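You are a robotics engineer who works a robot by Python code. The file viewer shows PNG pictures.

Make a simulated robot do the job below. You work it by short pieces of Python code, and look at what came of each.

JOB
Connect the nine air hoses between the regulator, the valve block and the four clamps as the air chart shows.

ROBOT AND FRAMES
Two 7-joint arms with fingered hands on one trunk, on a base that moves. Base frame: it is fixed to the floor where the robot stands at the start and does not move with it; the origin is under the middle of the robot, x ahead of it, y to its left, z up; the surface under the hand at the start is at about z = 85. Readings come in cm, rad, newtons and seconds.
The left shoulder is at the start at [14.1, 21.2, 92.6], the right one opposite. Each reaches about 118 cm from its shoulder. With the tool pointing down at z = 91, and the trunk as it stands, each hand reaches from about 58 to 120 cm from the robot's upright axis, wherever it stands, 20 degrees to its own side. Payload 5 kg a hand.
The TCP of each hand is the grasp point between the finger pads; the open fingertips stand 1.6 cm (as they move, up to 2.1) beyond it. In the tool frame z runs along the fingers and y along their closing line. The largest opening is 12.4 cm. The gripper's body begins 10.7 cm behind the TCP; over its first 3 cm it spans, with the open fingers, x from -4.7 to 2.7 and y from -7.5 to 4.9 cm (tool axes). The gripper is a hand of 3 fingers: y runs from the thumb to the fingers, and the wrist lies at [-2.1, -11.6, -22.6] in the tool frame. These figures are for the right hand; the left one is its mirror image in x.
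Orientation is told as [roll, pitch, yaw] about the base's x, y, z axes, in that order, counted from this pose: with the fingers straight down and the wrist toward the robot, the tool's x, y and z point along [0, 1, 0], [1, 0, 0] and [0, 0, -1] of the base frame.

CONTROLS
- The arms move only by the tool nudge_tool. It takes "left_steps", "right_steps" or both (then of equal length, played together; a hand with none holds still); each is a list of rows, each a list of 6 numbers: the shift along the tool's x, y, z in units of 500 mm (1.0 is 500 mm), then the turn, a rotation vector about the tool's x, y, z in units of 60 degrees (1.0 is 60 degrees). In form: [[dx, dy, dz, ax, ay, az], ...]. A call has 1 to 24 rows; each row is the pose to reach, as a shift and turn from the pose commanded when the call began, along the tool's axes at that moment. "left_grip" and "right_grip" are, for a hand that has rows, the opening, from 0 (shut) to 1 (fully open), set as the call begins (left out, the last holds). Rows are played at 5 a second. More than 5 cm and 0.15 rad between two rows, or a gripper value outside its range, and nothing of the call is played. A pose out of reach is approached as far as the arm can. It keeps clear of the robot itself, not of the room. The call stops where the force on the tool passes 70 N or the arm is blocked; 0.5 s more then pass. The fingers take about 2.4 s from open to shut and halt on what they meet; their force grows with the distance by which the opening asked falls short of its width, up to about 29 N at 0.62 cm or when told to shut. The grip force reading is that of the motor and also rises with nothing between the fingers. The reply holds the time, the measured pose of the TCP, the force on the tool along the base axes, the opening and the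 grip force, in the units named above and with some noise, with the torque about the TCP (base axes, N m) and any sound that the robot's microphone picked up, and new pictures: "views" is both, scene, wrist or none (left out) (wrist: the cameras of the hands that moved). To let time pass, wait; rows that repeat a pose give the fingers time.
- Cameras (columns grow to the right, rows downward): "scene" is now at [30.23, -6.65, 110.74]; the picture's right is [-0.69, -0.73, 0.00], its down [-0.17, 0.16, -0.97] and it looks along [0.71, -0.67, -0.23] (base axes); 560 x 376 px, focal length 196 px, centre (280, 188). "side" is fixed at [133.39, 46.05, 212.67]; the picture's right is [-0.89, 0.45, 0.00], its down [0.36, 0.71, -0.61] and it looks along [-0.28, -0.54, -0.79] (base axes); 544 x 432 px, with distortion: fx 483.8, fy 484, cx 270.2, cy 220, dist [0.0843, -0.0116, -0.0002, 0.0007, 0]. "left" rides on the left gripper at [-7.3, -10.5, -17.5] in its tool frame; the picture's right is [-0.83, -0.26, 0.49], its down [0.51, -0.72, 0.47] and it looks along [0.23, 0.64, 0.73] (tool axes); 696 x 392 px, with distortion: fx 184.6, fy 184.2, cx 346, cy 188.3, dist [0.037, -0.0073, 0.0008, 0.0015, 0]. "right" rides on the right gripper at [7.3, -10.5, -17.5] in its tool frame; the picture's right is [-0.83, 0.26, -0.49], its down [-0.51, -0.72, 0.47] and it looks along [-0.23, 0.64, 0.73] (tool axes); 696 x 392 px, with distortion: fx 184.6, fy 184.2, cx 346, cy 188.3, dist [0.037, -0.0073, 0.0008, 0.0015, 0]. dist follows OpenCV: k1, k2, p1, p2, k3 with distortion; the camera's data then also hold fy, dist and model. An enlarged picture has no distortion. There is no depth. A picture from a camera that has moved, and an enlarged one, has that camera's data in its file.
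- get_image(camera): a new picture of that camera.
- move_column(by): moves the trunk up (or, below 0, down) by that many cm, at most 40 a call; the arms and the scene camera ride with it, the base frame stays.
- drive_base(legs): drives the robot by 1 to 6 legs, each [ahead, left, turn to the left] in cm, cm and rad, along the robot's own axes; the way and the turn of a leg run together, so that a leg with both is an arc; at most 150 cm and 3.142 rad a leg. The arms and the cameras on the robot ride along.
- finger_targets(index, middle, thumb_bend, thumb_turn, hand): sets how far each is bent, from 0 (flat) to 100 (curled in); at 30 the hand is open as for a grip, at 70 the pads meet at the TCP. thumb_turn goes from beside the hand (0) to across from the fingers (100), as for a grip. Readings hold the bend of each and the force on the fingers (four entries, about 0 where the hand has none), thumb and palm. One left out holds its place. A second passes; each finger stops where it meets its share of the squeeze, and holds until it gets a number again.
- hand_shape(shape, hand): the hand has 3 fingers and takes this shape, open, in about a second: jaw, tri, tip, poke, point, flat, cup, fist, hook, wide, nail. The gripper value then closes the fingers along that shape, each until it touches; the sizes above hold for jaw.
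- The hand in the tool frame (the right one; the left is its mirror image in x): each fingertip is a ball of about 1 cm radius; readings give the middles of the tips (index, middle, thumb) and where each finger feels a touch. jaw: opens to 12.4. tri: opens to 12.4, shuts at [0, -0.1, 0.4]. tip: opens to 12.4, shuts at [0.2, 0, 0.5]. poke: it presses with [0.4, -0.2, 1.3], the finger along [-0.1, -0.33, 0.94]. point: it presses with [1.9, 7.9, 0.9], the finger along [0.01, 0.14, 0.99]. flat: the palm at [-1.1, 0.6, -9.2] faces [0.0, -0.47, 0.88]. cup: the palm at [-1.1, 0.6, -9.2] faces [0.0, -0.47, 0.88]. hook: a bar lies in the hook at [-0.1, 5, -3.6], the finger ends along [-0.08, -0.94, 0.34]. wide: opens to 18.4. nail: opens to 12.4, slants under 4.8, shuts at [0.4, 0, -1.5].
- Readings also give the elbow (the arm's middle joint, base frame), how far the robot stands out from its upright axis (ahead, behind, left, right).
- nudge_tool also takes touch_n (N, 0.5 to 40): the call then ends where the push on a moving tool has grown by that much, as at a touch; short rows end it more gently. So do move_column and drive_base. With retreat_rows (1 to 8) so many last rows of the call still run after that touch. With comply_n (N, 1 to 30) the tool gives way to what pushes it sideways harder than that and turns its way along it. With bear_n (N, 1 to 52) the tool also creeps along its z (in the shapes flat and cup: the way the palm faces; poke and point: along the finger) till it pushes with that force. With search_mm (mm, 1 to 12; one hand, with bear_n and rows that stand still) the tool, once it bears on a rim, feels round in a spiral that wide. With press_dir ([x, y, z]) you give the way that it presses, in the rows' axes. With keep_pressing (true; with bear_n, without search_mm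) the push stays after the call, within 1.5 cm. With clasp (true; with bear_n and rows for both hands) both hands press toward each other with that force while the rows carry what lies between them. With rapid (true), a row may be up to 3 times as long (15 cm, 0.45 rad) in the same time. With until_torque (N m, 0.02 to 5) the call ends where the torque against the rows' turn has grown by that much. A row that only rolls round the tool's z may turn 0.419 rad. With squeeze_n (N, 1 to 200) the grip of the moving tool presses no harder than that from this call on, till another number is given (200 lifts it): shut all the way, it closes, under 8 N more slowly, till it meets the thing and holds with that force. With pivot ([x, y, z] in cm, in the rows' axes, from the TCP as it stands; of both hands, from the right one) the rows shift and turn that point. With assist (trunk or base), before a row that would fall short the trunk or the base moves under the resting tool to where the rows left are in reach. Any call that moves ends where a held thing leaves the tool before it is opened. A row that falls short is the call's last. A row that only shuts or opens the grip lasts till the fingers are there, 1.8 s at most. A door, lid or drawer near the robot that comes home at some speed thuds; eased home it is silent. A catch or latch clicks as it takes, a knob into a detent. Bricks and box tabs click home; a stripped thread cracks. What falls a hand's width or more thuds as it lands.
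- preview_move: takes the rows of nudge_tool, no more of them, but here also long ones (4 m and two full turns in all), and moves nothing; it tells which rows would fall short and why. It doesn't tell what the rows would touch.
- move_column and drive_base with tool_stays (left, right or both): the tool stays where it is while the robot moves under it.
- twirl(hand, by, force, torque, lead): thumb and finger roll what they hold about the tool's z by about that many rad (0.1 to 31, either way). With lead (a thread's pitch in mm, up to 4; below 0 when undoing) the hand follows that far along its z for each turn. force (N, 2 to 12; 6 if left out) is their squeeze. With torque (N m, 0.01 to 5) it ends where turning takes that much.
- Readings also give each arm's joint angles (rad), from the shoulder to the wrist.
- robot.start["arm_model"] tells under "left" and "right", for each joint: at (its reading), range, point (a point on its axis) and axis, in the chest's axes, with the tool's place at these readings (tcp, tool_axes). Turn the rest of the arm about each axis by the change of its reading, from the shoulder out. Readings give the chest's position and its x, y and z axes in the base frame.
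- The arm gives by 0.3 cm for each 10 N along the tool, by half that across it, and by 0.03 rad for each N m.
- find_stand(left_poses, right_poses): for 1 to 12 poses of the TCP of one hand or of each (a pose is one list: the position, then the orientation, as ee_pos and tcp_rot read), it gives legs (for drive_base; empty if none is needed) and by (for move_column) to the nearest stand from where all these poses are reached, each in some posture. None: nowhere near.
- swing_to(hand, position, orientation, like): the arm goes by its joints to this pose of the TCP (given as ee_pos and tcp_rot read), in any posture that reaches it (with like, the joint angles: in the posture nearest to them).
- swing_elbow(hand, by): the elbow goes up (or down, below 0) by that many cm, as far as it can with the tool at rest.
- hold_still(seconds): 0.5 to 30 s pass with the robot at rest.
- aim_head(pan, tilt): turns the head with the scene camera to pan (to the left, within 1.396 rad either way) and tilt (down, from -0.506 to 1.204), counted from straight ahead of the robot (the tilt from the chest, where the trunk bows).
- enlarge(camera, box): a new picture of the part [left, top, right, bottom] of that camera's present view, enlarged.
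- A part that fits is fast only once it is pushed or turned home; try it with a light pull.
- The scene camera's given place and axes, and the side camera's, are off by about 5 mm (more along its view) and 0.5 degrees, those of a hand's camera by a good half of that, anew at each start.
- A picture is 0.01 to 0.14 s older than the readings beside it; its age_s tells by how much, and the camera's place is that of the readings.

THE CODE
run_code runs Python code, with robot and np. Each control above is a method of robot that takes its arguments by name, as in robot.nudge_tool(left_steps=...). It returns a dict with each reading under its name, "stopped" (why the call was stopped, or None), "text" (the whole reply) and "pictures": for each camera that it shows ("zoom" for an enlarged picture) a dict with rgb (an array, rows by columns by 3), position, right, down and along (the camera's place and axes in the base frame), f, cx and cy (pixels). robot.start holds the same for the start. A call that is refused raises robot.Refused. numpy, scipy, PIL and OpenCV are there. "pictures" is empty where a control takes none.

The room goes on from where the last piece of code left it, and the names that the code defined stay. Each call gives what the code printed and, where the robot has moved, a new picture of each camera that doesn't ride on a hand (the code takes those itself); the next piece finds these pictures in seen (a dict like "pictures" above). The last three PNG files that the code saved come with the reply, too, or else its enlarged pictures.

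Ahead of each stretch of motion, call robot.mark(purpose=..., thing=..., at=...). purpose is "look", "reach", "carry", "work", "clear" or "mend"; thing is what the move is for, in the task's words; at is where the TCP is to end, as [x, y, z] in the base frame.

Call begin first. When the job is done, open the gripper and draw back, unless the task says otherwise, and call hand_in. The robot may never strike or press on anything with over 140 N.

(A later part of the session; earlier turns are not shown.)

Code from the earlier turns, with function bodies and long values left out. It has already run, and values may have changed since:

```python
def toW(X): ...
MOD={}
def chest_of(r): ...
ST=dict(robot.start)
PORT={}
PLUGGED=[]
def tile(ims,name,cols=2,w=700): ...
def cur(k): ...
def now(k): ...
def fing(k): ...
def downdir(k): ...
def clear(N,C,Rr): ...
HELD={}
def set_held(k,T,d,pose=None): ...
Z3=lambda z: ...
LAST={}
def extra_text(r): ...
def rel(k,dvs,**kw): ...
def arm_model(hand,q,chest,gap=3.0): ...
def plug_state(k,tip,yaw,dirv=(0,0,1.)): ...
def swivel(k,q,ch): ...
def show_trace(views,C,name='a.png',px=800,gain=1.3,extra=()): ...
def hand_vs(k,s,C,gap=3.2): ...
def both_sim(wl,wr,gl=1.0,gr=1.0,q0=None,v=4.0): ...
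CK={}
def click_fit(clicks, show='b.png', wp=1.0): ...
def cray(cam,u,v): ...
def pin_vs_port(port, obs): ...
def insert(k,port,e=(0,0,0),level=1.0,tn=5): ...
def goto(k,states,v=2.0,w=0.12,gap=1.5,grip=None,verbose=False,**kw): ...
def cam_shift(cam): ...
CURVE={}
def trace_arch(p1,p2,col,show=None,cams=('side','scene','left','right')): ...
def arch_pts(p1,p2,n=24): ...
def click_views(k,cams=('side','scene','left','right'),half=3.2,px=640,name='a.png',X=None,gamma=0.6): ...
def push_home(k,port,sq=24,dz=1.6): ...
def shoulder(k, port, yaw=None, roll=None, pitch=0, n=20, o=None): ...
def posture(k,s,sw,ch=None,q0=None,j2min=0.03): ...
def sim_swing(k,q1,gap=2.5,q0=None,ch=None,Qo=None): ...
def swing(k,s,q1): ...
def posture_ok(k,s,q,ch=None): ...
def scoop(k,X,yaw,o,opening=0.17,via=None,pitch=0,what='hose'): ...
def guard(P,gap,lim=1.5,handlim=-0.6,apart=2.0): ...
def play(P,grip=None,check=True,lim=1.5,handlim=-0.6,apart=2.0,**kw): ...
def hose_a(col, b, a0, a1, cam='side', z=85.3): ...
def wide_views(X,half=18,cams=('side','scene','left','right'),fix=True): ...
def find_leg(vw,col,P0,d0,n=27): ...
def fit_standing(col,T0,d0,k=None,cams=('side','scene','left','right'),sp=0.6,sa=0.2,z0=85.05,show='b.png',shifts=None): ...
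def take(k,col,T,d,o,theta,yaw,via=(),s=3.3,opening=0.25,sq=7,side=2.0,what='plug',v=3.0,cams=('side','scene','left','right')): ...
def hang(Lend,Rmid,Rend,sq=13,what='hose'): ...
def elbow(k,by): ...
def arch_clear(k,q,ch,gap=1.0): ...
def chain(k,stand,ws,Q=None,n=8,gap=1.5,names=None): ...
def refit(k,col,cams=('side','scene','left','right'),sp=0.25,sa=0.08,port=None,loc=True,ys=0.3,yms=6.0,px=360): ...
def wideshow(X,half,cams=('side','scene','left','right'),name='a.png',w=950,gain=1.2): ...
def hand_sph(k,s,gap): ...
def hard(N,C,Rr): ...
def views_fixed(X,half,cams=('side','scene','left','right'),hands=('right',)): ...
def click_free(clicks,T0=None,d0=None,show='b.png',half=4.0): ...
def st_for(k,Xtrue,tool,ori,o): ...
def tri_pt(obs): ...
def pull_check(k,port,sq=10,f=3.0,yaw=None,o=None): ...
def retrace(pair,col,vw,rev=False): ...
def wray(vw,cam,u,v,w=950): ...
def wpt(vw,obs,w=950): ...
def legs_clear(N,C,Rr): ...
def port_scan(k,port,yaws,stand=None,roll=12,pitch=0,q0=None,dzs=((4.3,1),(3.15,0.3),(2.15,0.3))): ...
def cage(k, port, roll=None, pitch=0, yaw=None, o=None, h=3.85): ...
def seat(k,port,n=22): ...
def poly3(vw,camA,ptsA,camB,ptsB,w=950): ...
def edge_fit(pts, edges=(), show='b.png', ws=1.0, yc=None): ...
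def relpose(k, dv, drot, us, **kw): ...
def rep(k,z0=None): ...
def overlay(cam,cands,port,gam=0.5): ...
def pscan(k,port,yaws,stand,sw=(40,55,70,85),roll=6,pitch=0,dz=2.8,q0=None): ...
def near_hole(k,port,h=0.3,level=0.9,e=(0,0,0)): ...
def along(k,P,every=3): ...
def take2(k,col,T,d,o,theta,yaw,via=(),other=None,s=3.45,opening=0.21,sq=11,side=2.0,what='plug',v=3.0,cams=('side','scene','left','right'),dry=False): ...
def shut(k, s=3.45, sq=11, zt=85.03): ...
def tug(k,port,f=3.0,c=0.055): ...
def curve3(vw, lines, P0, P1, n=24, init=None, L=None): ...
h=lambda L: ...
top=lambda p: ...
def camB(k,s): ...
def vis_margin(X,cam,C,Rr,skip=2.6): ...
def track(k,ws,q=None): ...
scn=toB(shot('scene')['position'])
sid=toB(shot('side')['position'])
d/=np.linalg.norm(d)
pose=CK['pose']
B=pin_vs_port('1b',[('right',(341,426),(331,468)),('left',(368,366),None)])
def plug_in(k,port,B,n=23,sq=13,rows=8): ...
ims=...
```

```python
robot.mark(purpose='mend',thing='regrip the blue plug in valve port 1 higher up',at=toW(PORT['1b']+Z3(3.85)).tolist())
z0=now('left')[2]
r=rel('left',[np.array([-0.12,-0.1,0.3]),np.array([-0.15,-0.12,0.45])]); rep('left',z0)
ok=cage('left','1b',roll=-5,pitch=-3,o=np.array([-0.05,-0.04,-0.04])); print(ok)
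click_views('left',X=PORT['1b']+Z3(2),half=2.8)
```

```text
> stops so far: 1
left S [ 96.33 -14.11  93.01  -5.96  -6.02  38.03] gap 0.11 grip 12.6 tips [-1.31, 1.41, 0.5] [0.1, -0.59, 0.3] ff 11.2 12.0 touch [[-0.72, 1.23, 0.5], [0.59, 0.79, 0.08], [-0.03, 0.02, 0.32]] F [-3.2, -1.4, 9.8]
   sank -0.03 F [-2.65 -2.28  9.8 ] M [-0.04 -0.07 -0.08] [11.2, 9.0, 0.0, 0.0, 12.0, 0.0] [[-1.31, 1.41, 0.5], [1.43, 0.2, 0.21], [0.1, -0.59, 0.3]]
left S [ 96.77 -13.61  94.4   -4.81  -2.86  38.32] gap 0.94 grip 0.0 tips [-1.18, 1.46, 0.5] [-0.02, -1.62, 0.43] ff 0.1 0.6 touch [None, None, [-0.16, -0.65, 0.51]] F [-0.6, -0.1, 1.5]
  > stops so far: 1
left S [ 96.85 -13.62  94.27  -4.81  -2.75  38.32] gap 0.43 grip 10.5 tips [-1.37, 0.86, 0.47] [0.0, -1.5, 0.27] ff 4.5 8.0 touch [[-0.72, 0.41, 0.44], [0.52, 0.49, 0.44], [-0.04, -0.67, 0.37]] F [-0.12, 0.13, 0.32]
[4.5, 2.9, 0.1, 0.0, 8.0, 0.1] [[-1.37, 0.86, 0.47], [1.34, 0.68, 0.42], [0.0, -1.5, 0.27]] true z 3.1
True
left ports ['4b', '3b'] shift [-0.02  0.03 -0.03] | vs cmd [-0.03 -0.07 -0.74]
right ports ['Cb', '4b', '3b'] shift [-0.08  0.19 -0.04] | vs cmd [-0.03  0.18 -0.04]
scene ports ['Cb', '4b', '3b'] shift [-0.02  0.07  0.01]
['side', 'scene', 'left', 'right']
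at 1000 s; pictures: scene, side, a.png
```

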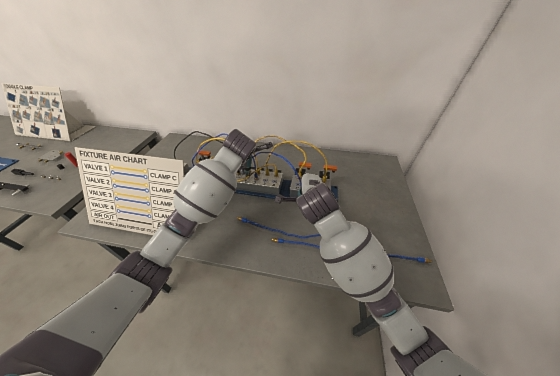

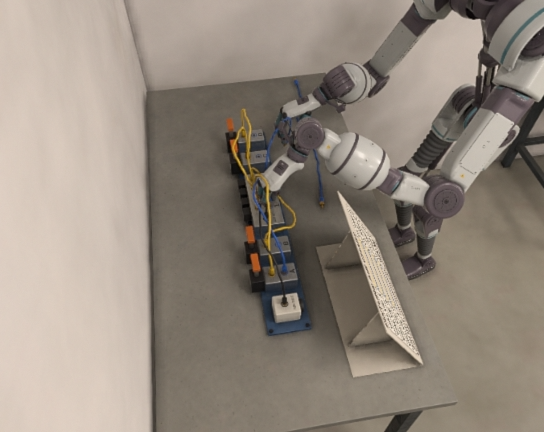

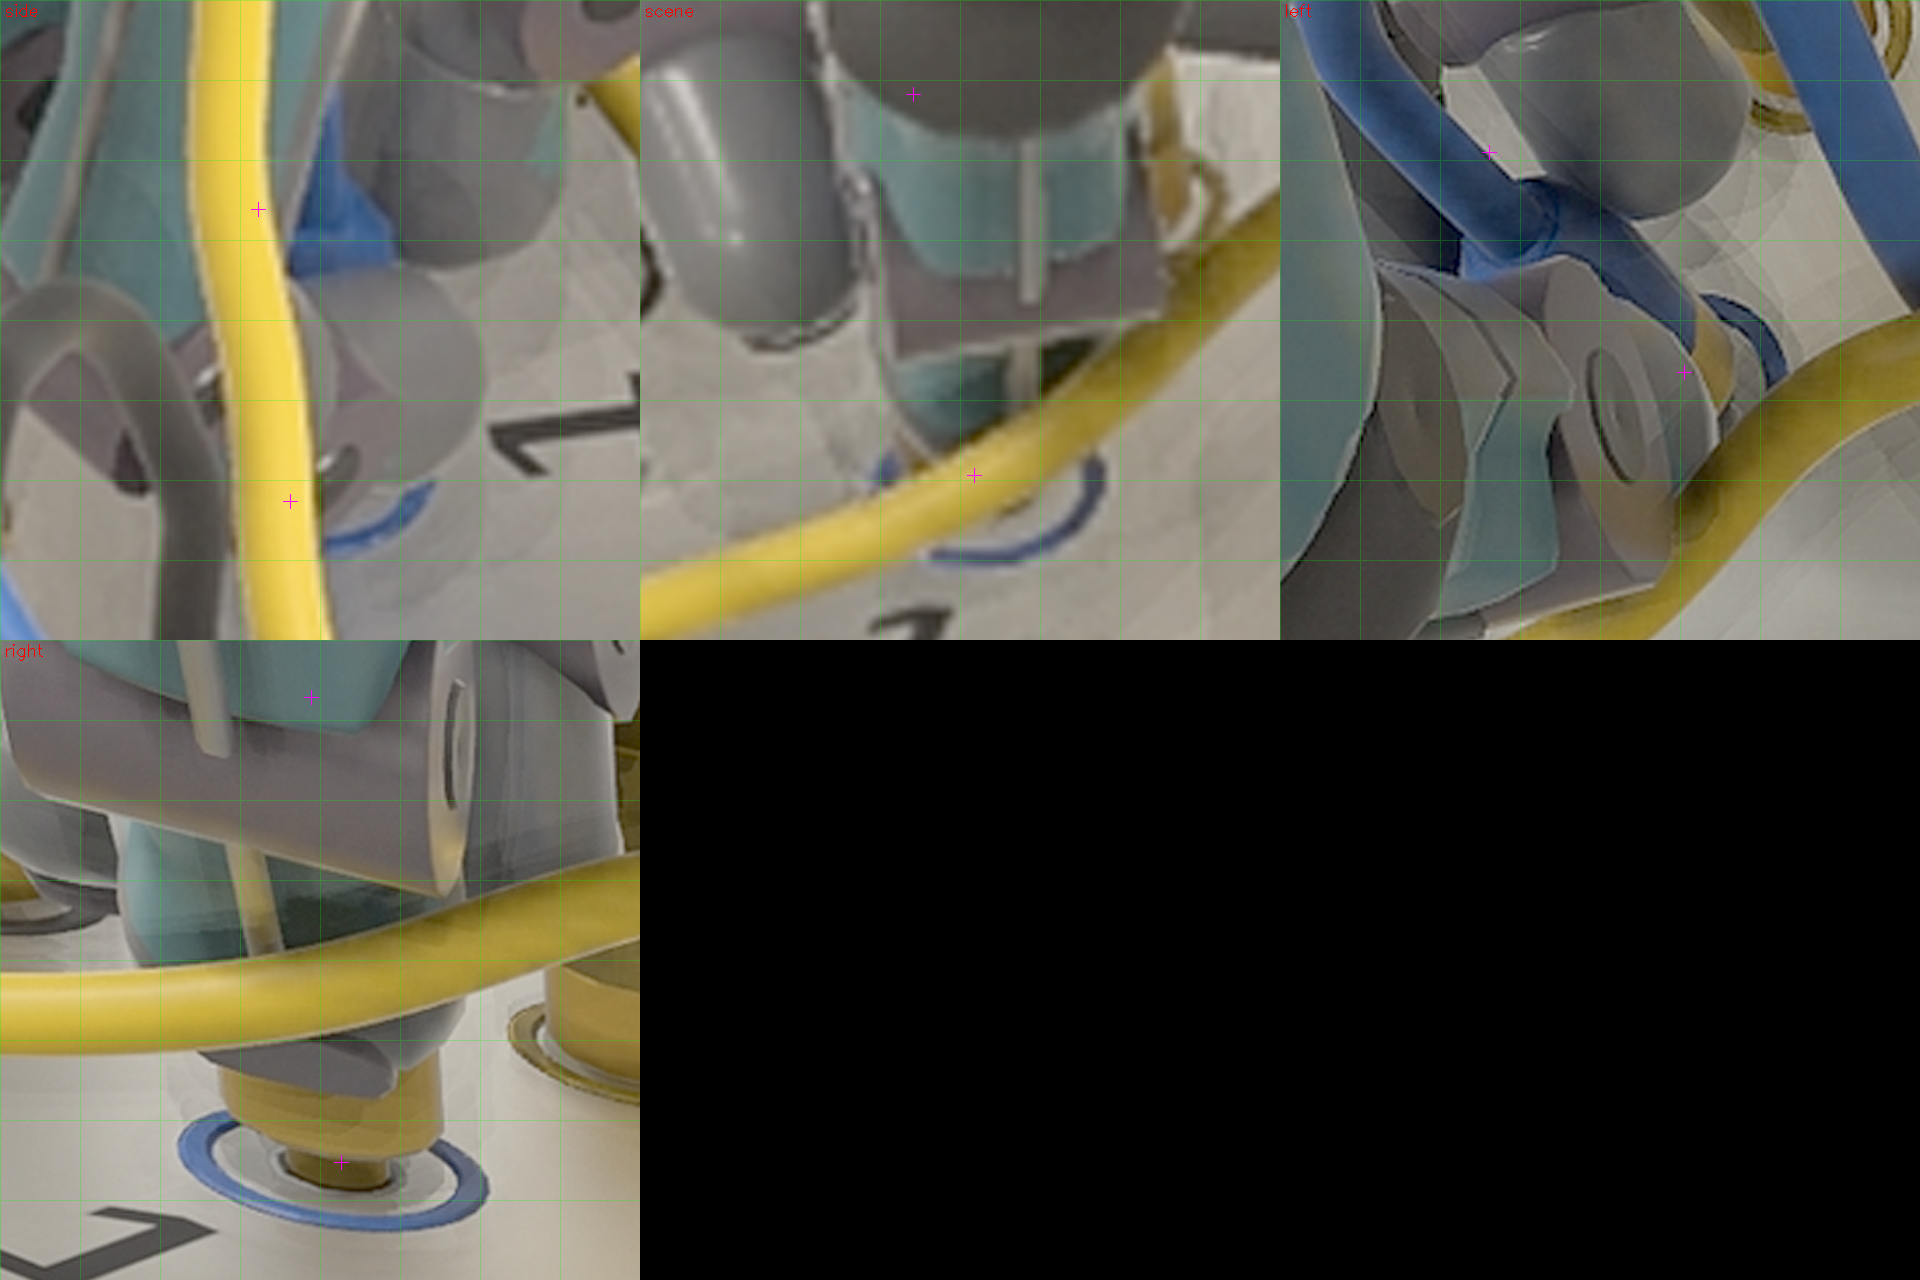

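```python
robot.mark(purpose='work',thing='press the blue plug home in valve port 1',at=toW(PORT['1b']+Z3(2.5)).tolist())
z0=now('left')[2]
r=relpose('left',[-0.14,-0.1,0],[0,0,0],(0.3,0.7,1,1,1,1),bear_n=24,press_dir=downdir('left'),squeeze_n=17,left_grip=0.0); rep('left',z0)
print('snap' in r['text'])
```

```text
> heard: snap | stops so far: 1
left S [ 96.7  -13.85  93.34  -5.16  -3.27  38.26] gap 0.02 grip 17.1 tips [-1.3, 0.68, 0.46] [-0.02, -0.98, 0.2] ff 13.9 17.8 touch [[-0.92, 0.76, 0.31], [0.59, 0.5, 0.4], [-0.11, -0.29, 0.35]] F [-4.31, -0.02, 17.16]
   sank 0.94 F [-4.11 -1.28 17.16] M [ 0.01 -0.02  0.02] [13.9, 14.8, 0.0, 0.0, 17.8, 0.0] [[-1.3, 0.68, 0.46], [1.26, 0.22, 0.34], [-0.02, -0.98, 0.2]]
True
at 1002 s; pictures: scene, side
```

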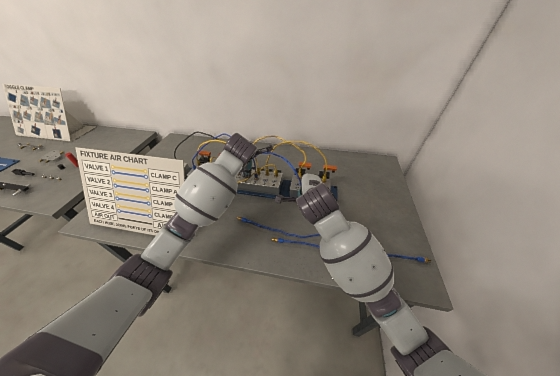

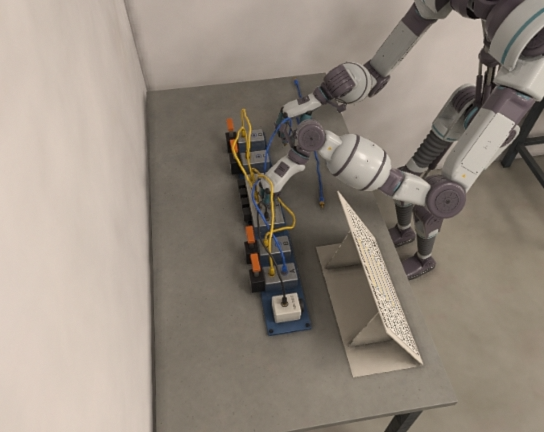

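```python
print(tug('left','1b',c=0.065))
vw=wideshow((95,-24,101),18,name='b.png')
click_views('left',cams=('left','right'),X=PORT['1b']+Z3(1.5),half=2.6)
```

```text
> stops so far: 1
left S [ 96.48 -13.97  93.38  -4.93  -2.69  38.43] gap 0.01 grip 16.6 tips [-1.3, 0.68, 0.46] [-0.02, -0.98, 0.2] ff 9.0 11.7 touch [[-0.81, 0.68, 0.3], [0.59, 0.54, 0.01], [0.0, -0.2, 0.28]] F [-0.69, -0.66, 0.47]
   sank -0.05 F [-0.47 -0.83  0.47] M [-0.04  0.01 -0.01] [9.0, 6.6, 0.0, 0.0, 11.7, 0.0] [[-1.3, 0.68, 0.46], [1.42, 0.11, 0.3], [-0.02, -0.98, 0.2]]
  > stops so far: 1
left S [ 96.51 -13.91  93.4   -4.87  -2.58  38.32] gap 0.01 grip 16.9 tips [-1.3, 0.68, 0.46] [-0.02, -0.98, 0.2] ff 9.2 12.8 touch [[-0.84, 0.72, 0.23], [0.64, 0.42, 0.16], [0.06, -0.24, 0.29]] F [-3.08, -2.56, -0.21]
   sank -0.07 F [-2.19 -3.35 -0.21] M [-0.06  0.    0.03] [9.2, 6.8, 0.1, 0.0, 12.8, 0.1] [[-1.3, 0.68, 0.46], [1.42, 0.11, 0.3], [-0.02, -0.98, 0.2]]
  > stops so far: 1
left S [ 96.47 -13.77  93.54  -4.87  -2.58  38.32] gap 0.01 grip 16.9 tips [-1.3, 0.68, 0.46] [-0.02, -0.98, 0.2] ff 9.6 11.9 touch [[-0.86, 0.76, 0.42], [0.58, 0.36, 0.13], [0.07, -0.19, 0.37]] F [-2.31, -3.03, -0.58]
   sank -0.21 F [-1.32 -3.57 -0.58] M [-0.06  0.03  0.  ] [9.6, 6.4, 0.1, 0.0, 11.9, 0.0] [[-1.3, 0.68, 0.46], [1.43, 0.18, 0.3], [-0.02, -0.98, 0.2]]
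  > stops so far: 1
left S [ 96.49 -13.8   93.57  -4.81  -2.64  38.37] gap 0.01 grip 17.0 tips [-1.3, 0.68, 0.46] [-0.02, -0.98, 0.2] ff 8.6 11.0 touch [[-0.78, 0.72, 0.3], [0.64, 0.47, 0.07], [0.0, -0.17, 0.32]] F [-1.7, -0.9, -1.62]
   sank -0.24 F [-1.36 -1.36 -1.62] M [0.   0.05 0.01] [8.6, 7.3, 0.1, 0.0, 11.0, 0.0] [[-1.3, 0.68, 0.46], [1.43, 0.18, 0.3], [-0.02, -0.98, 0.2]]
pull 1.6 N, hand rose 0.24
False
['side', 'scene', 'left', 'right']
left ports ['4b', '3b'] shift [-0.05  0.06 -0.04] | vs cmd [-0.06 -0.14 -0.03]
right ports ['Cb', '4b', '3b'] shift [-0.08  0.14 -0.11] | vs cmd [ 0.    0.2  -0.02]
['left', 'right']
at 1005 s; pictures: scene, side, b.png, a.png
```

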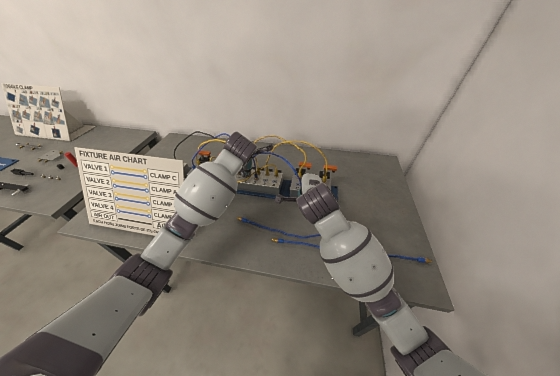

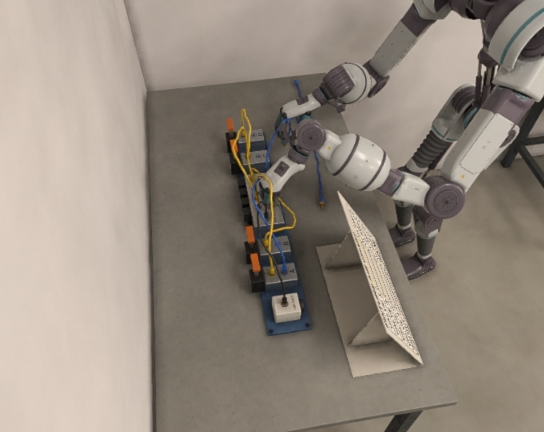

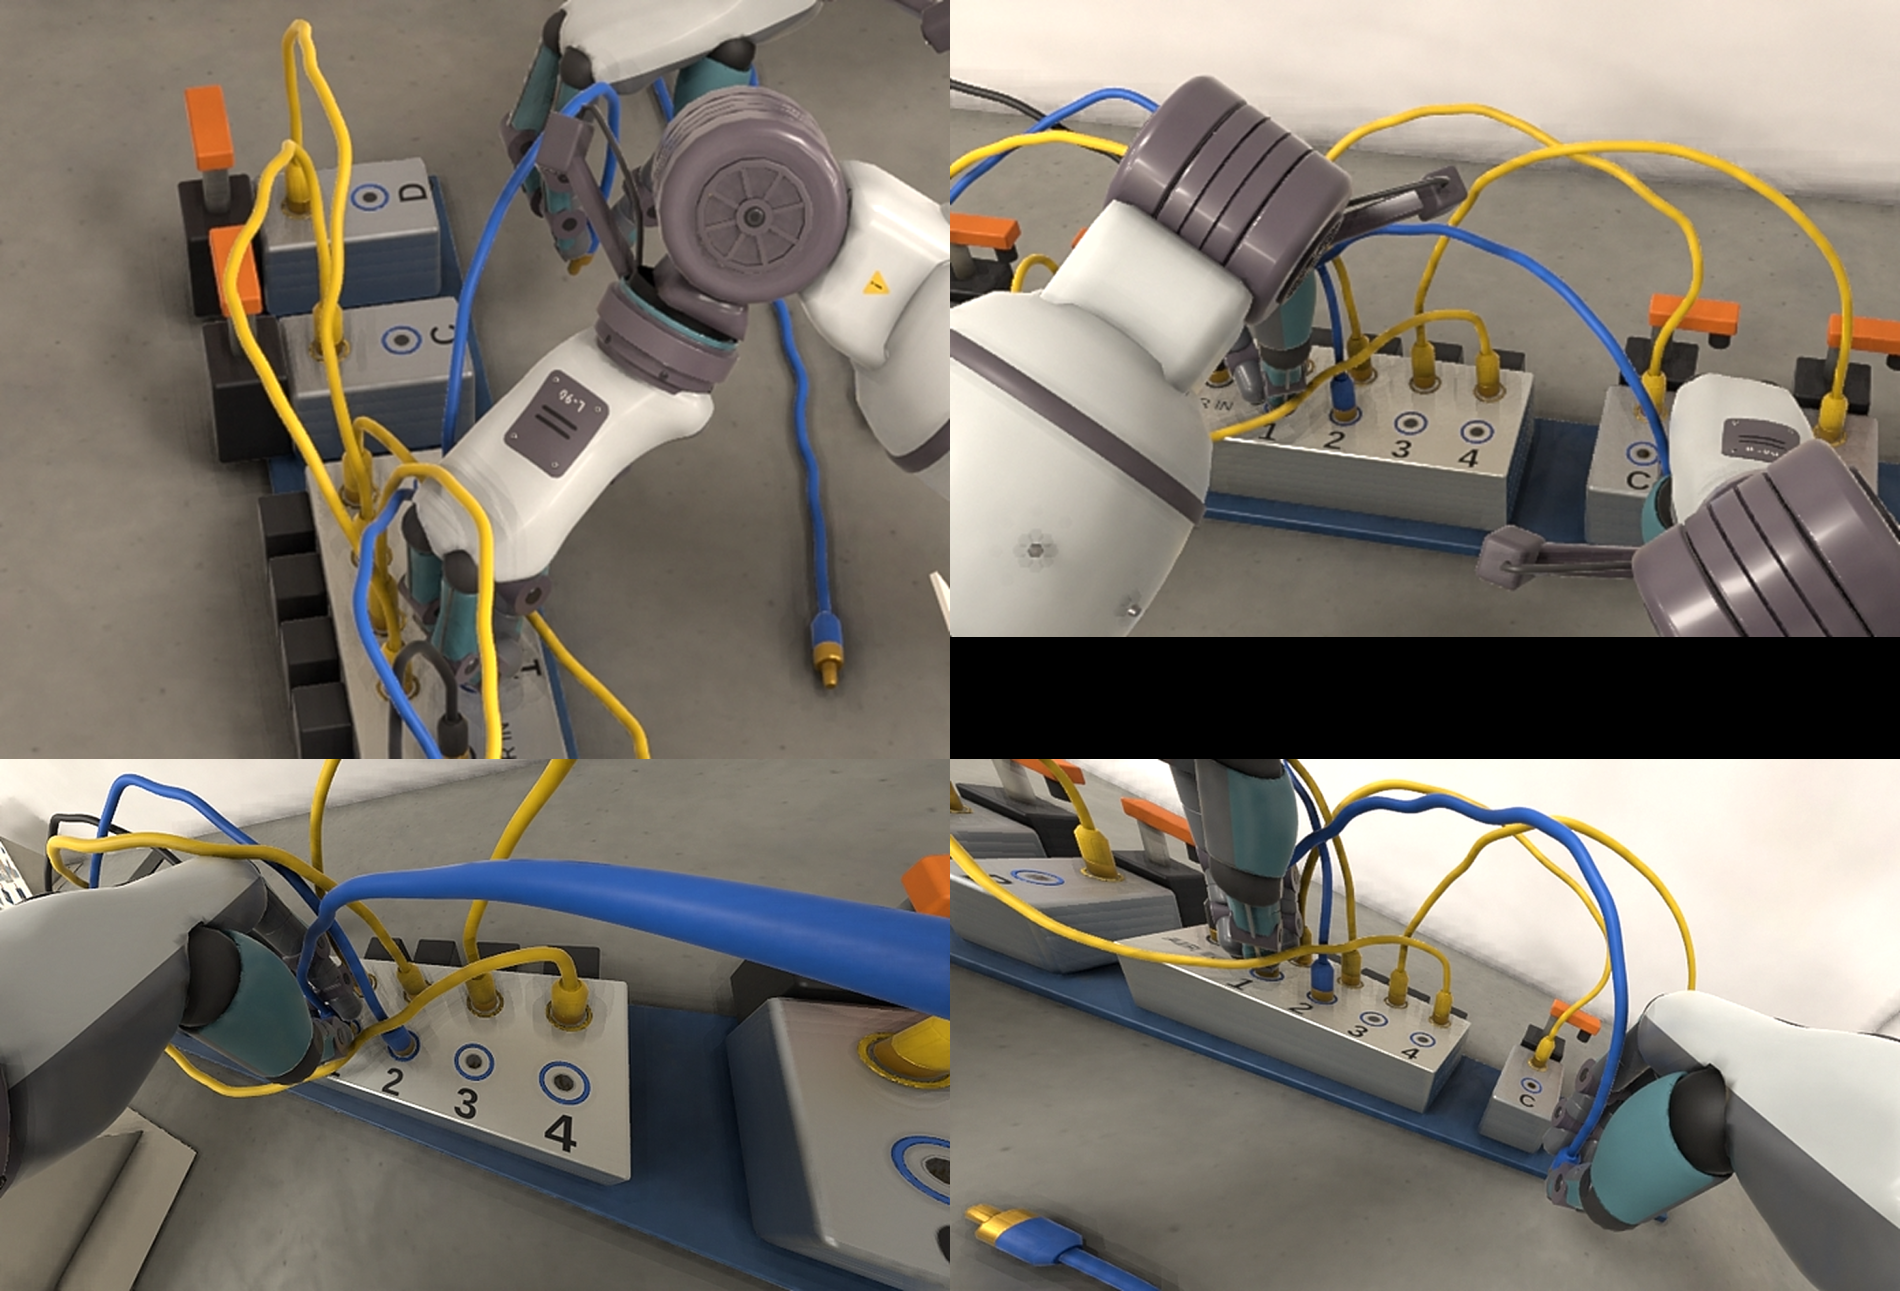

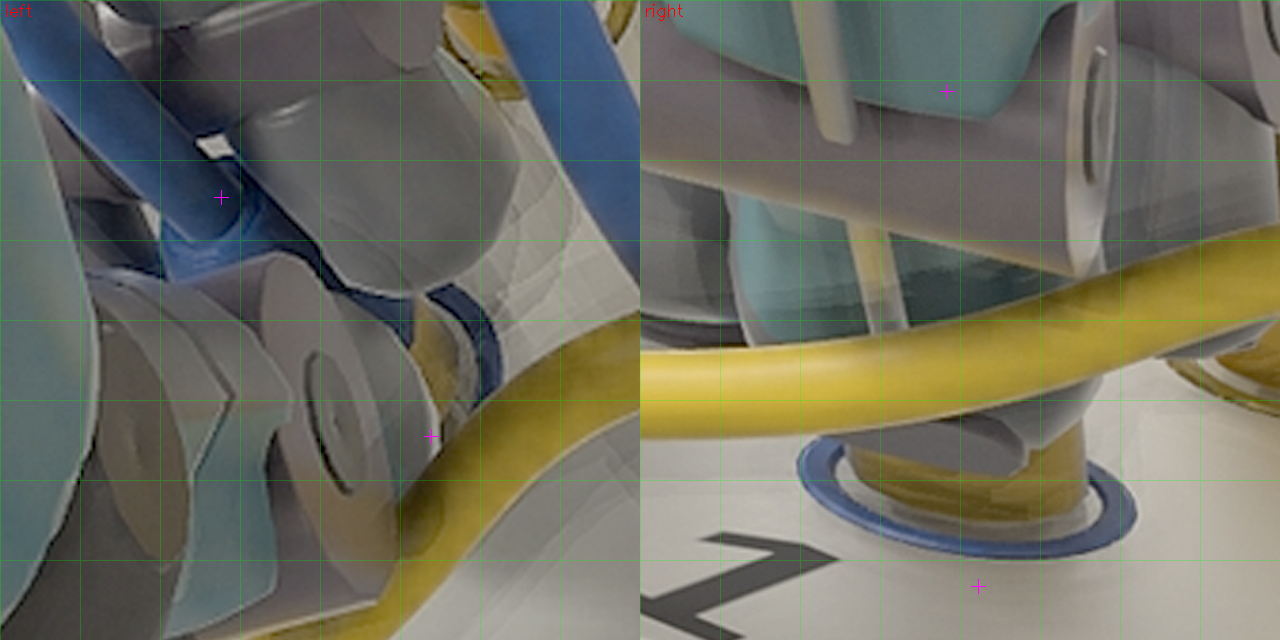

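```python
z0=now('left')[2]
r=rel('left',[Z3(0.15)]*3); rep('left',z0)
click_views('left',cams=('left','right'),X=PORT['1b']+Z3(1.0),half=2.0)
tile(overlay('right',[(PORT['1b']-Z3(1.3),(0,0,1)),(PORT['1b']-Z3(1.0),(0,0,1))],'1b'),'b.png',cols=2,w=640)
```

```text
> stops so far: 1
left S [ 96.57 -13.83  93.52  -4.81  -2.52  38.37] gap 0.01 grip 17.7 tips [-1.3, 0.68, 0.46] [-0.02, -0.98, 0.2] ff 9.2 10.7 touch [[-0.82, 0.57, 0.31], [0.68, 0.5, 0.06], [0.08, -0.18, 0.34]] F [-4.01, -0.54, -5.65]
   sank 0.05 F [-3.68 -1.69 -5.65] M [-0.05  0.09 -0.01] [9.2, 8.6, 0.1, 0.0, 10.7, 0.1] [[-1.3, 0.68, 0.46], [1.43, 0.18, 0.3], [-0.02, -0.98, 0.2]]
left ports ['4b', '3b'] shift [ 0.04 -0.12 -0.02] | vs cmd [-0.02 -0.12  0.1 ]
right ports ['Cb', '4b', '3b'] shift [-0.08  0.14 -0.11] | vs cmd [ 0.02  0.22 -0.01]
['left', 'right']
at 1006 s; pictures: scene, side, a.png, b.png
```

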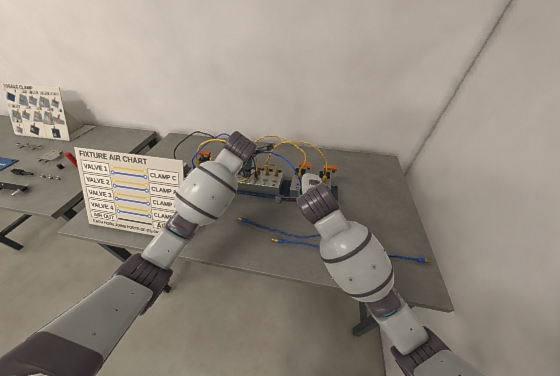

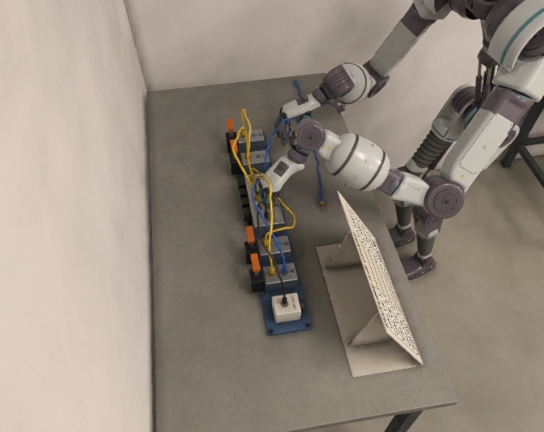

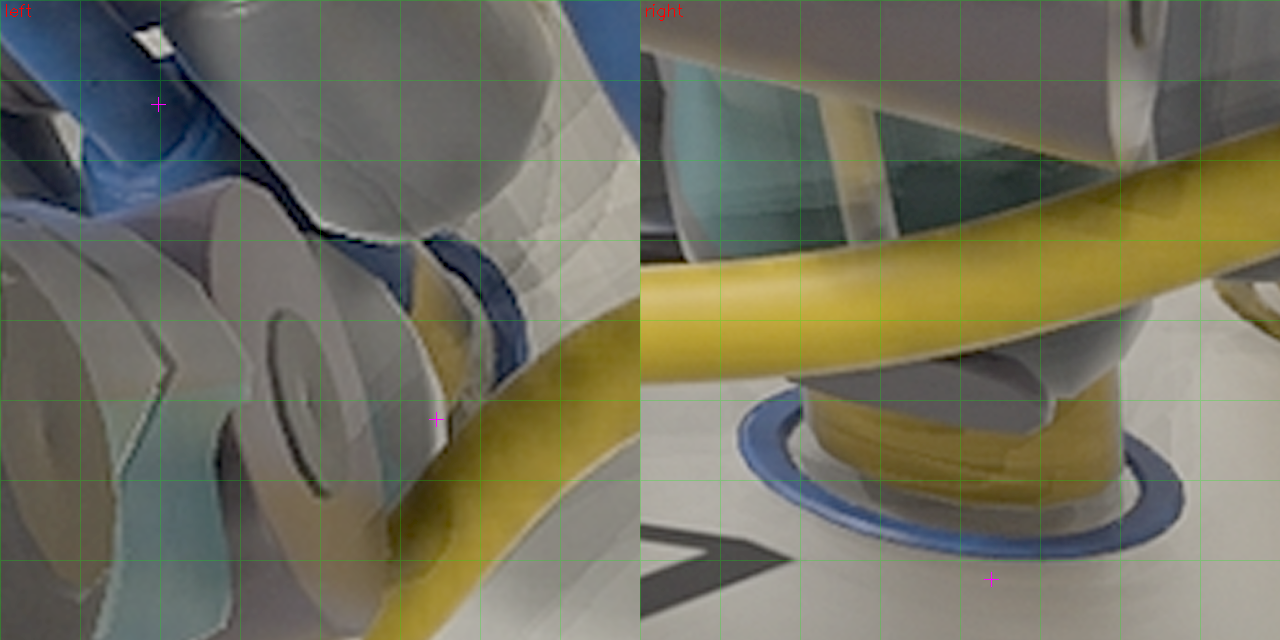

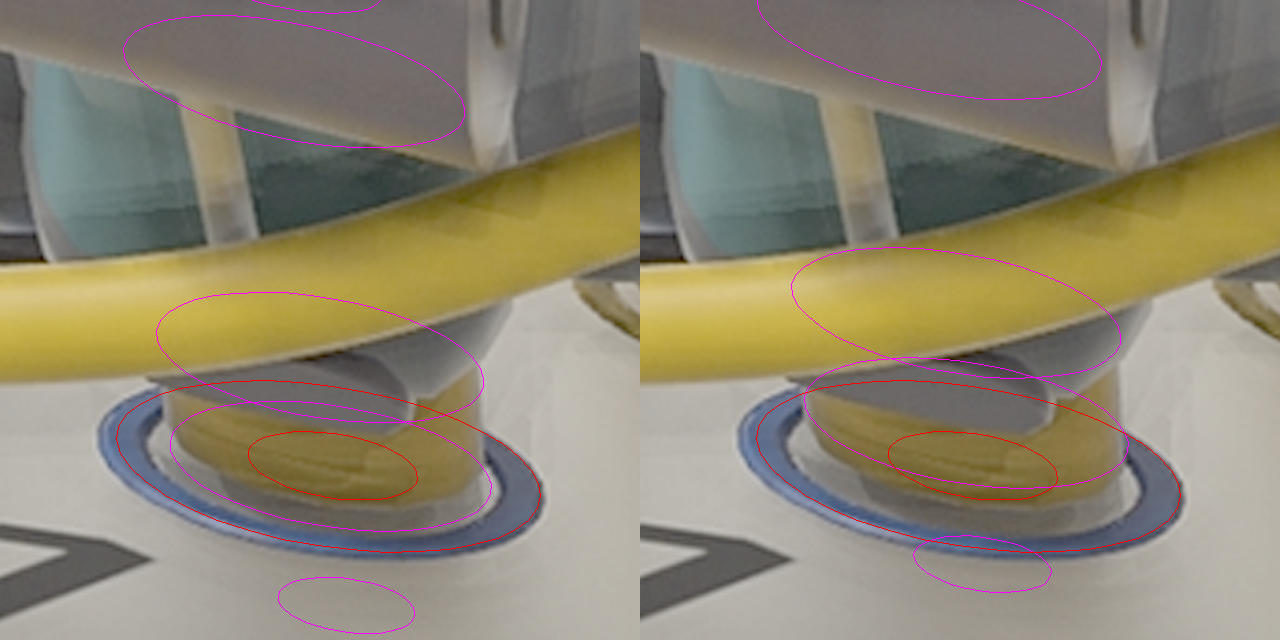

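```python
PLUGGED.append('1b'); ch=chest_of(ST)
for yaw in (-15,-30,-45):
    s=plug_state('right',PORT['Cb']+Z3(0.3),yaw); held_old=HELD['right']; 
    q=track('right',[[90,-39,101,12,-8,yaw*0.7],s]); N,C,Rr=arm_model('right',q,ch,0.5); X=PORT['Cb']+Z3(0.6)
    s2=s.copy(); s2[2]-=1.8; q2=track('right',[s2],q); c=clear(*arm_model('right',q2,ch,0.5)); rng=MOD['right']['rng']
    t='yaw %d %s sw %.0f lim %.2f %s'%(yaw,np.round(s,1),swivel('right',q,ch),np.minimum(q2-rng[:,0],rng[:,1]-q2).min(),c[0])
    for nm,cp in [('scene',scn),('side',sid),('right',camB('right',s))]:
        m,j=vis_margin(X,cp,C,Rr); t+=' | %s %.1f %s'%(nm,m,N[j])
    print(t,[(pr[0],hand_vs('right',s2,CURVE[pr],gap=0.5)) for pr in [('1y','Cy'),('3y','Dy')]])
    for sL in ([84,-15,96,-5,-12,15],[80,-17,93,0,-15,5],[86,-12,103,-5,-8,35],[80,-14,92,0,-12,25]):
        ql=track('left',[[92,-14.5,103,-8,-1,38],sL]); N2,C2,R2=arm_model('left',ql,ch,0.5); m,j=vis_margin(X,camB('left',sL),C,Rr)
        print('      L',sL,'cam',np.round(camB('left',sL)),m,N[j],'apart %.1f'%(np.linalg.norm(C[:,None]-C2[None],axis=2)-Rr[:,None]-R2[None]).min(),clear(N2,C2,R2))
click_views('right')
```

```text
yaw -15 [ 96.6 -36.8  94.8  21.2   1.2 -15. ] sw 15 lim 0.50 (0.3, 'DIP', 'plugCy') | scene 0.3 ttip | side 1.1 tip | right -0.8 ttip [('1y', (-0.5, 'PIP')), ('3y', (1.8, 'palm1'))]
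      L [84, -15, 96, -5, -12, 15] cam [ 72. -24. 112.] 0.7 ttip apart 13.6 ((9.1, 'mtip', 'valve'), (10.5, 'palm2'))
      L [80, -17, 93, 0, -15, 5] cam [ 66. -26. 108.] 1.1 ttip apart 15.8 ((7.3, 'mtip', 'table'), (12.9, 'palm2'))
      L [86, -12, 103, -5, -8, 35] cam [ 78. -24. 120.] -0.1 ttip apart 8.8 ((8.7, 'mMCP', 'CHART'), (8.7, 'mMCP'))
      L [80, -14, 92, 0, -12, 25] cam [ 70. -27. 107.] 1.0 ttip apart 13.3 ((6.2, 'mtip', 'table'), (11.0, 'mMCP'))
yaw -30 [ 96.6 -36.8  94.8  21.2   1.2 -30. ] sw 10 lim 0.42 (0.4, 'DIP', 'plugCy') | scene 0.5 fa8 | side 1.4 ttip | right -0.8 ttip [('1y', (0.4, 'PIP')), ('3y', (2.6, 'palm1'))]
      L [84, -15, 96, -5, -12, 15] cam [ 72. -24. 112.] 0.6 ttip apart 9.8 ((9.1, 'mtip', 'valve'), (10.5, 'palm2'))
      L [80, -17, 93, 0, -15, 5] cam [ 66. -26. 108.] 1.2 ttip apart 11.7 ((7.3, 'mtip', 'table'), (12.9, 'palm2'))
      L [86, -12, 103, -5, -8, 35] cam [ 78. -24. 120.] -0.3 ttip apart 7.4 ((8.7, 'mMCP', 'CHART'), (8.7, 'mMCP'))
      L [80, -14, 92, 0, -12, 25] cam [ 70. -27. 107.] 1.0 ttip apart 9.3 ((6.2, 'mtip', 'table'), (11.0, 'mMCP'))
yaw -45 [ 96.6 -36.8  94.8  21.2   1.2 -45. ] sw 7 lim 0.33 (0.5, 'mtip', 'blkC') | scene -3.4 fa8 | side 1.0 ttip | right -0.8 ttip [('1y', (1.0, 'DIP')), ('3y', (3.7, 'palm1'))]
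      L [84, -15, 96, -5, -12, 15] cam [ 72. -24. 112.] 0.7 ttip apart 6.8 ((9.1, 'mtip', 'valve'), (10.5, 'palm2'))
      L [80, -17, 93, 0, -15, 5] cam [ 66. -26. 108.] 1.3 ttip apart 7.8 ((7.3, 'mtip', 'table'), (12.9, 'palm2'))
      L [86, -12, 103, -5, -8, 35] cam [ 78. -24. 120.] -0.3 tIP apart 4.0 ((8.7, 'mMCP', 'CHART'), (8.7, 'mMCP'))
      L [80, -14, 92, 0, -12, 25] cam [ 70. -27. 107.] 1.1 ttip apart 5.3 ((6.2, 'mtip', 'table'), (11.0, 'mMCP'))
right ports ['Cb', '4b', '3b'] shift [-0.08  0.14 -0.11] | vs cmd [ 0.02  0.22 -0.01]
left ports ['4b', '3b'] shift [ 0.04 -0.12 -0.02] | vs cmd [-0.02 -0.12  0.1 ]
scene ports ['Cb', '4b', '3b'] shift [-0.01  0.07  0.01]
['side', 'scene', 'right']
at 1006 s; pictures: a.png
```

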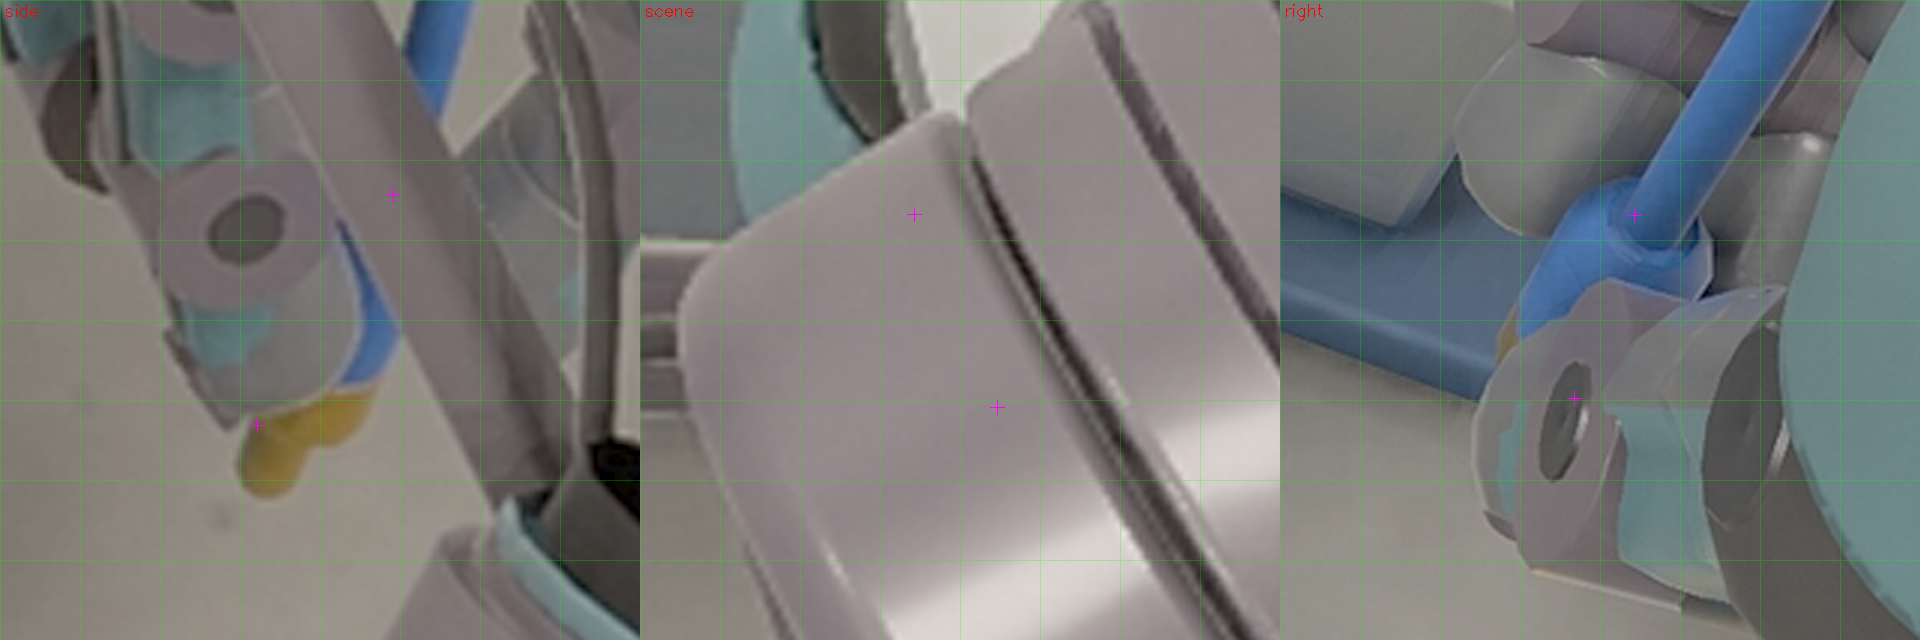

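```python
T,d=edge_fit([('side',0.33,267,467),('right',4.5,378,222)],[('right',0.8,217,355,None),('right',0.76,433,262,None),('side',0.8,378,400,None)],ws=0.5)
hov=plug_state('right',PORT['Cb']+Z3(1.2),-28); print(hov)
sR=cur('right')
wl=[[96.5,-13.8,96.3,-5,-2.5,38],[96.0,-13.6,100.3,-6,-3,38],[92,-13.5,102.8,-7,-4,35],[83,-13,100,-3,-9,22],[76,-12,96,0,-12,14],[72,-11,94,0,-12,12]]
wr=[sR,sR+np.array([0,0,0.3,0,0,0]),sR+np.array([0.3,0,1.2,1,0,-1]),[88.5,-38.6,98.3,13,-9,-17],[93.2,-37.2,98.3,hov[3]-1,hov[4]-2,-26],hov]
P,Q=both_sim(wl,wr,gl=1.4,gr=0.5,v=2.6); along('right',P); print(guard(P,{'left':1.4,'right':0.5}))
```

```text
right tip [ 86.76 -40.48  90.88] dir [-0.17  0.15  0.97] elev 76.9 az 136.8 | in hand: theta 74.0 yawmis 4.8 pinch at 3.75 offset [-0.1   0.14 -0.02] | sd [0.06 0.06 0.1 ] chi 11.0
[ 96.49 -36.66  96.08  16.01  -4.79 -28.  ]
 sim left N 15 | near 0.0 mtip plug1b 0 | chart 5.4 fa19 0 | ikerr 0.00 lim 0.16 q [ 0.42  0.8  -0.46  2.36  0.2  -1.37  0.85] elbow [ 21.58  12.7  100.44]
 sim right N 15 | near 2.0 tip plugCy 14 | chart 27.3 cam 12 | ikerr 0.00 lim 0.30 q [ 0.72  0.08 -0.4   1.85 -0.27 -1.65  1.06] elbow [ 51.62 -61.01  92.38]
 arms apart 3.2 cam cam 8
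  arches left -1.5 palm1 2y-Ay 2
  arches right -0.1 PIP 1y-Cy 14
0 [ 86 -40  94   8 -15  -5] el [ 44 -73  90] sw 24 j4 0.34
3 [ 86 -40  95   8 -15  -5] el [ 44 -73  90] sw 24 j4 0.34
6 [ 87 -40  97  10 -14  -9] el [ 46 -71  90] sw 22 j4 0.35
9 [ 89 -38  98  14  -8 -19] el [ 49 -65  91] sw 17 j6 0.30
12 [ 94 -37  98  15  -6 -27] el [ 51 -62  92] sw 15 j6 0.31
14 [ 96 -37  96  16  -5 -28] el [ 52 -61  92] sw 14 j6 0.36
[]
at 1006 s; pictures: b.png
```

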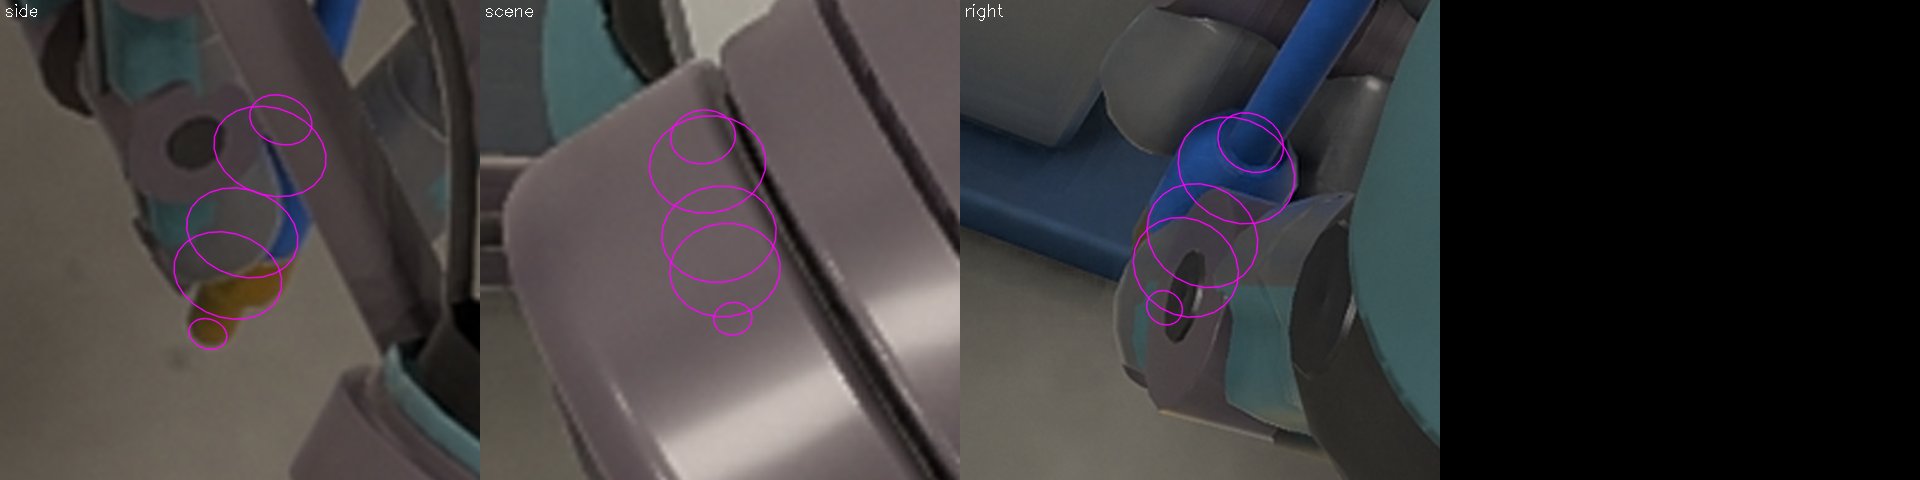

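```python
robot.mark(purpose='clear',thing='blue plug in valve port 1',at=toW([72,-11,94]).tolist())
r=rel('left',[Z3(-0.25)]*3,left_grip=0.11,squeeze_n=200); fing('left')
robot.mark(purpose='carry',thing='other plug of the blue hose to clamp C',at=toW(PORT['Cb']+Z3(4.8)).tolist())
wr=[sR,sR+np.array([0,0,0.2,0,0,0]),sR+np.array([0,0,0.6,0.5,0,0]),[87.3,-39.6,97.3,11,-12,-11],[92.3,-37.5,98.4,hov[3]-1,hov[4]-2,-24],hov]
P,Q=both_sim(wl,wr,gl=1.4,gr=0.5,v=2.4)
r=play(P); fing('left'); fing('right'); print(extra_text(r))
vw=wideshow((96,-26,101),18,name='b.png')
click_views('right',X=PORT['Cb']+Z3(2.6))
```

```text
> stops so far: 1
left S [ 96.55 -13.81  93.96  -4.98  -2.81  38.26] gap 1.68 grip 0.1 tips [-1.22, 1.87, 0.46] [0.03, -1.84, 0.29] ff 0.0 0.1 touch None F [-3.02, 0.06, -2.63]
 sim left N 16 | near 0.1 mtip plug1b 0 | chart 5.4 fa19 0 | ikerr 0.00 lim 0.15 q [ 0.41  0.8  -0.45  2.36  0.2  -1.37  0.85] elbow [ 21.57  12.65 100.39]
 sim right N 16 | near 2.0 tip plugCy 15 | chart 27.3 cam 15 | ikerr 0.00 lim 0.30 q [ 0.72  0.08 -0.4   1.85 -0.27 -1.65  1.06] elbow [ 51.67 -61.04  92.34]
 arms apart 4.6 cam cam 9
  arches left -1.5 palm1 2y-Ay 1
  arches right -0.1 PIP 1y-Cy 15
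left S [ 72.12 -11.03  94.07   0.4  -11.75  11.85] gap 1.53 grip 0.1 tips [-1.11, 1.69, 0.49] [-0.01, -1.87, 0.36] ff 0.1 0.1 touch None F [-0.6, 0.2, -0.2]
right S [ 96.34 -36.72  95.85  16.21  -4.76 -28.43] gap 0.24 grip 7.1 tips [1.27, 1.14, 0.5] [0.04, -1.24, 0.29] ff 7.4 6.8 touch [[0.78, 0.68, 0.41], [-0.49, 0.63, 0.91], [0.2, -0.52, 0.34]] F [-0.2, -0.9, 0.3]
stops so far: 1
['side', 'scene', 'left', 'right']
right ports ['4b', '3b'] shift [-0.02  0.1  -0.01] | vs cmd [-0.1   0.13  0.06]
left ports ['Cb', '4b', '3b'] shift [-0.14 -0.03 -0.1 ] | vs cmd [-0.1  -0.07 -0.07]
scene ports ['Cb', 'Bb', '4b', '3b'] shift [-0.03  0.07  0.02]
['side', 'scene', 'left', 'right']
at 1012 s; pictures: scene, side, b.png, a.png
```

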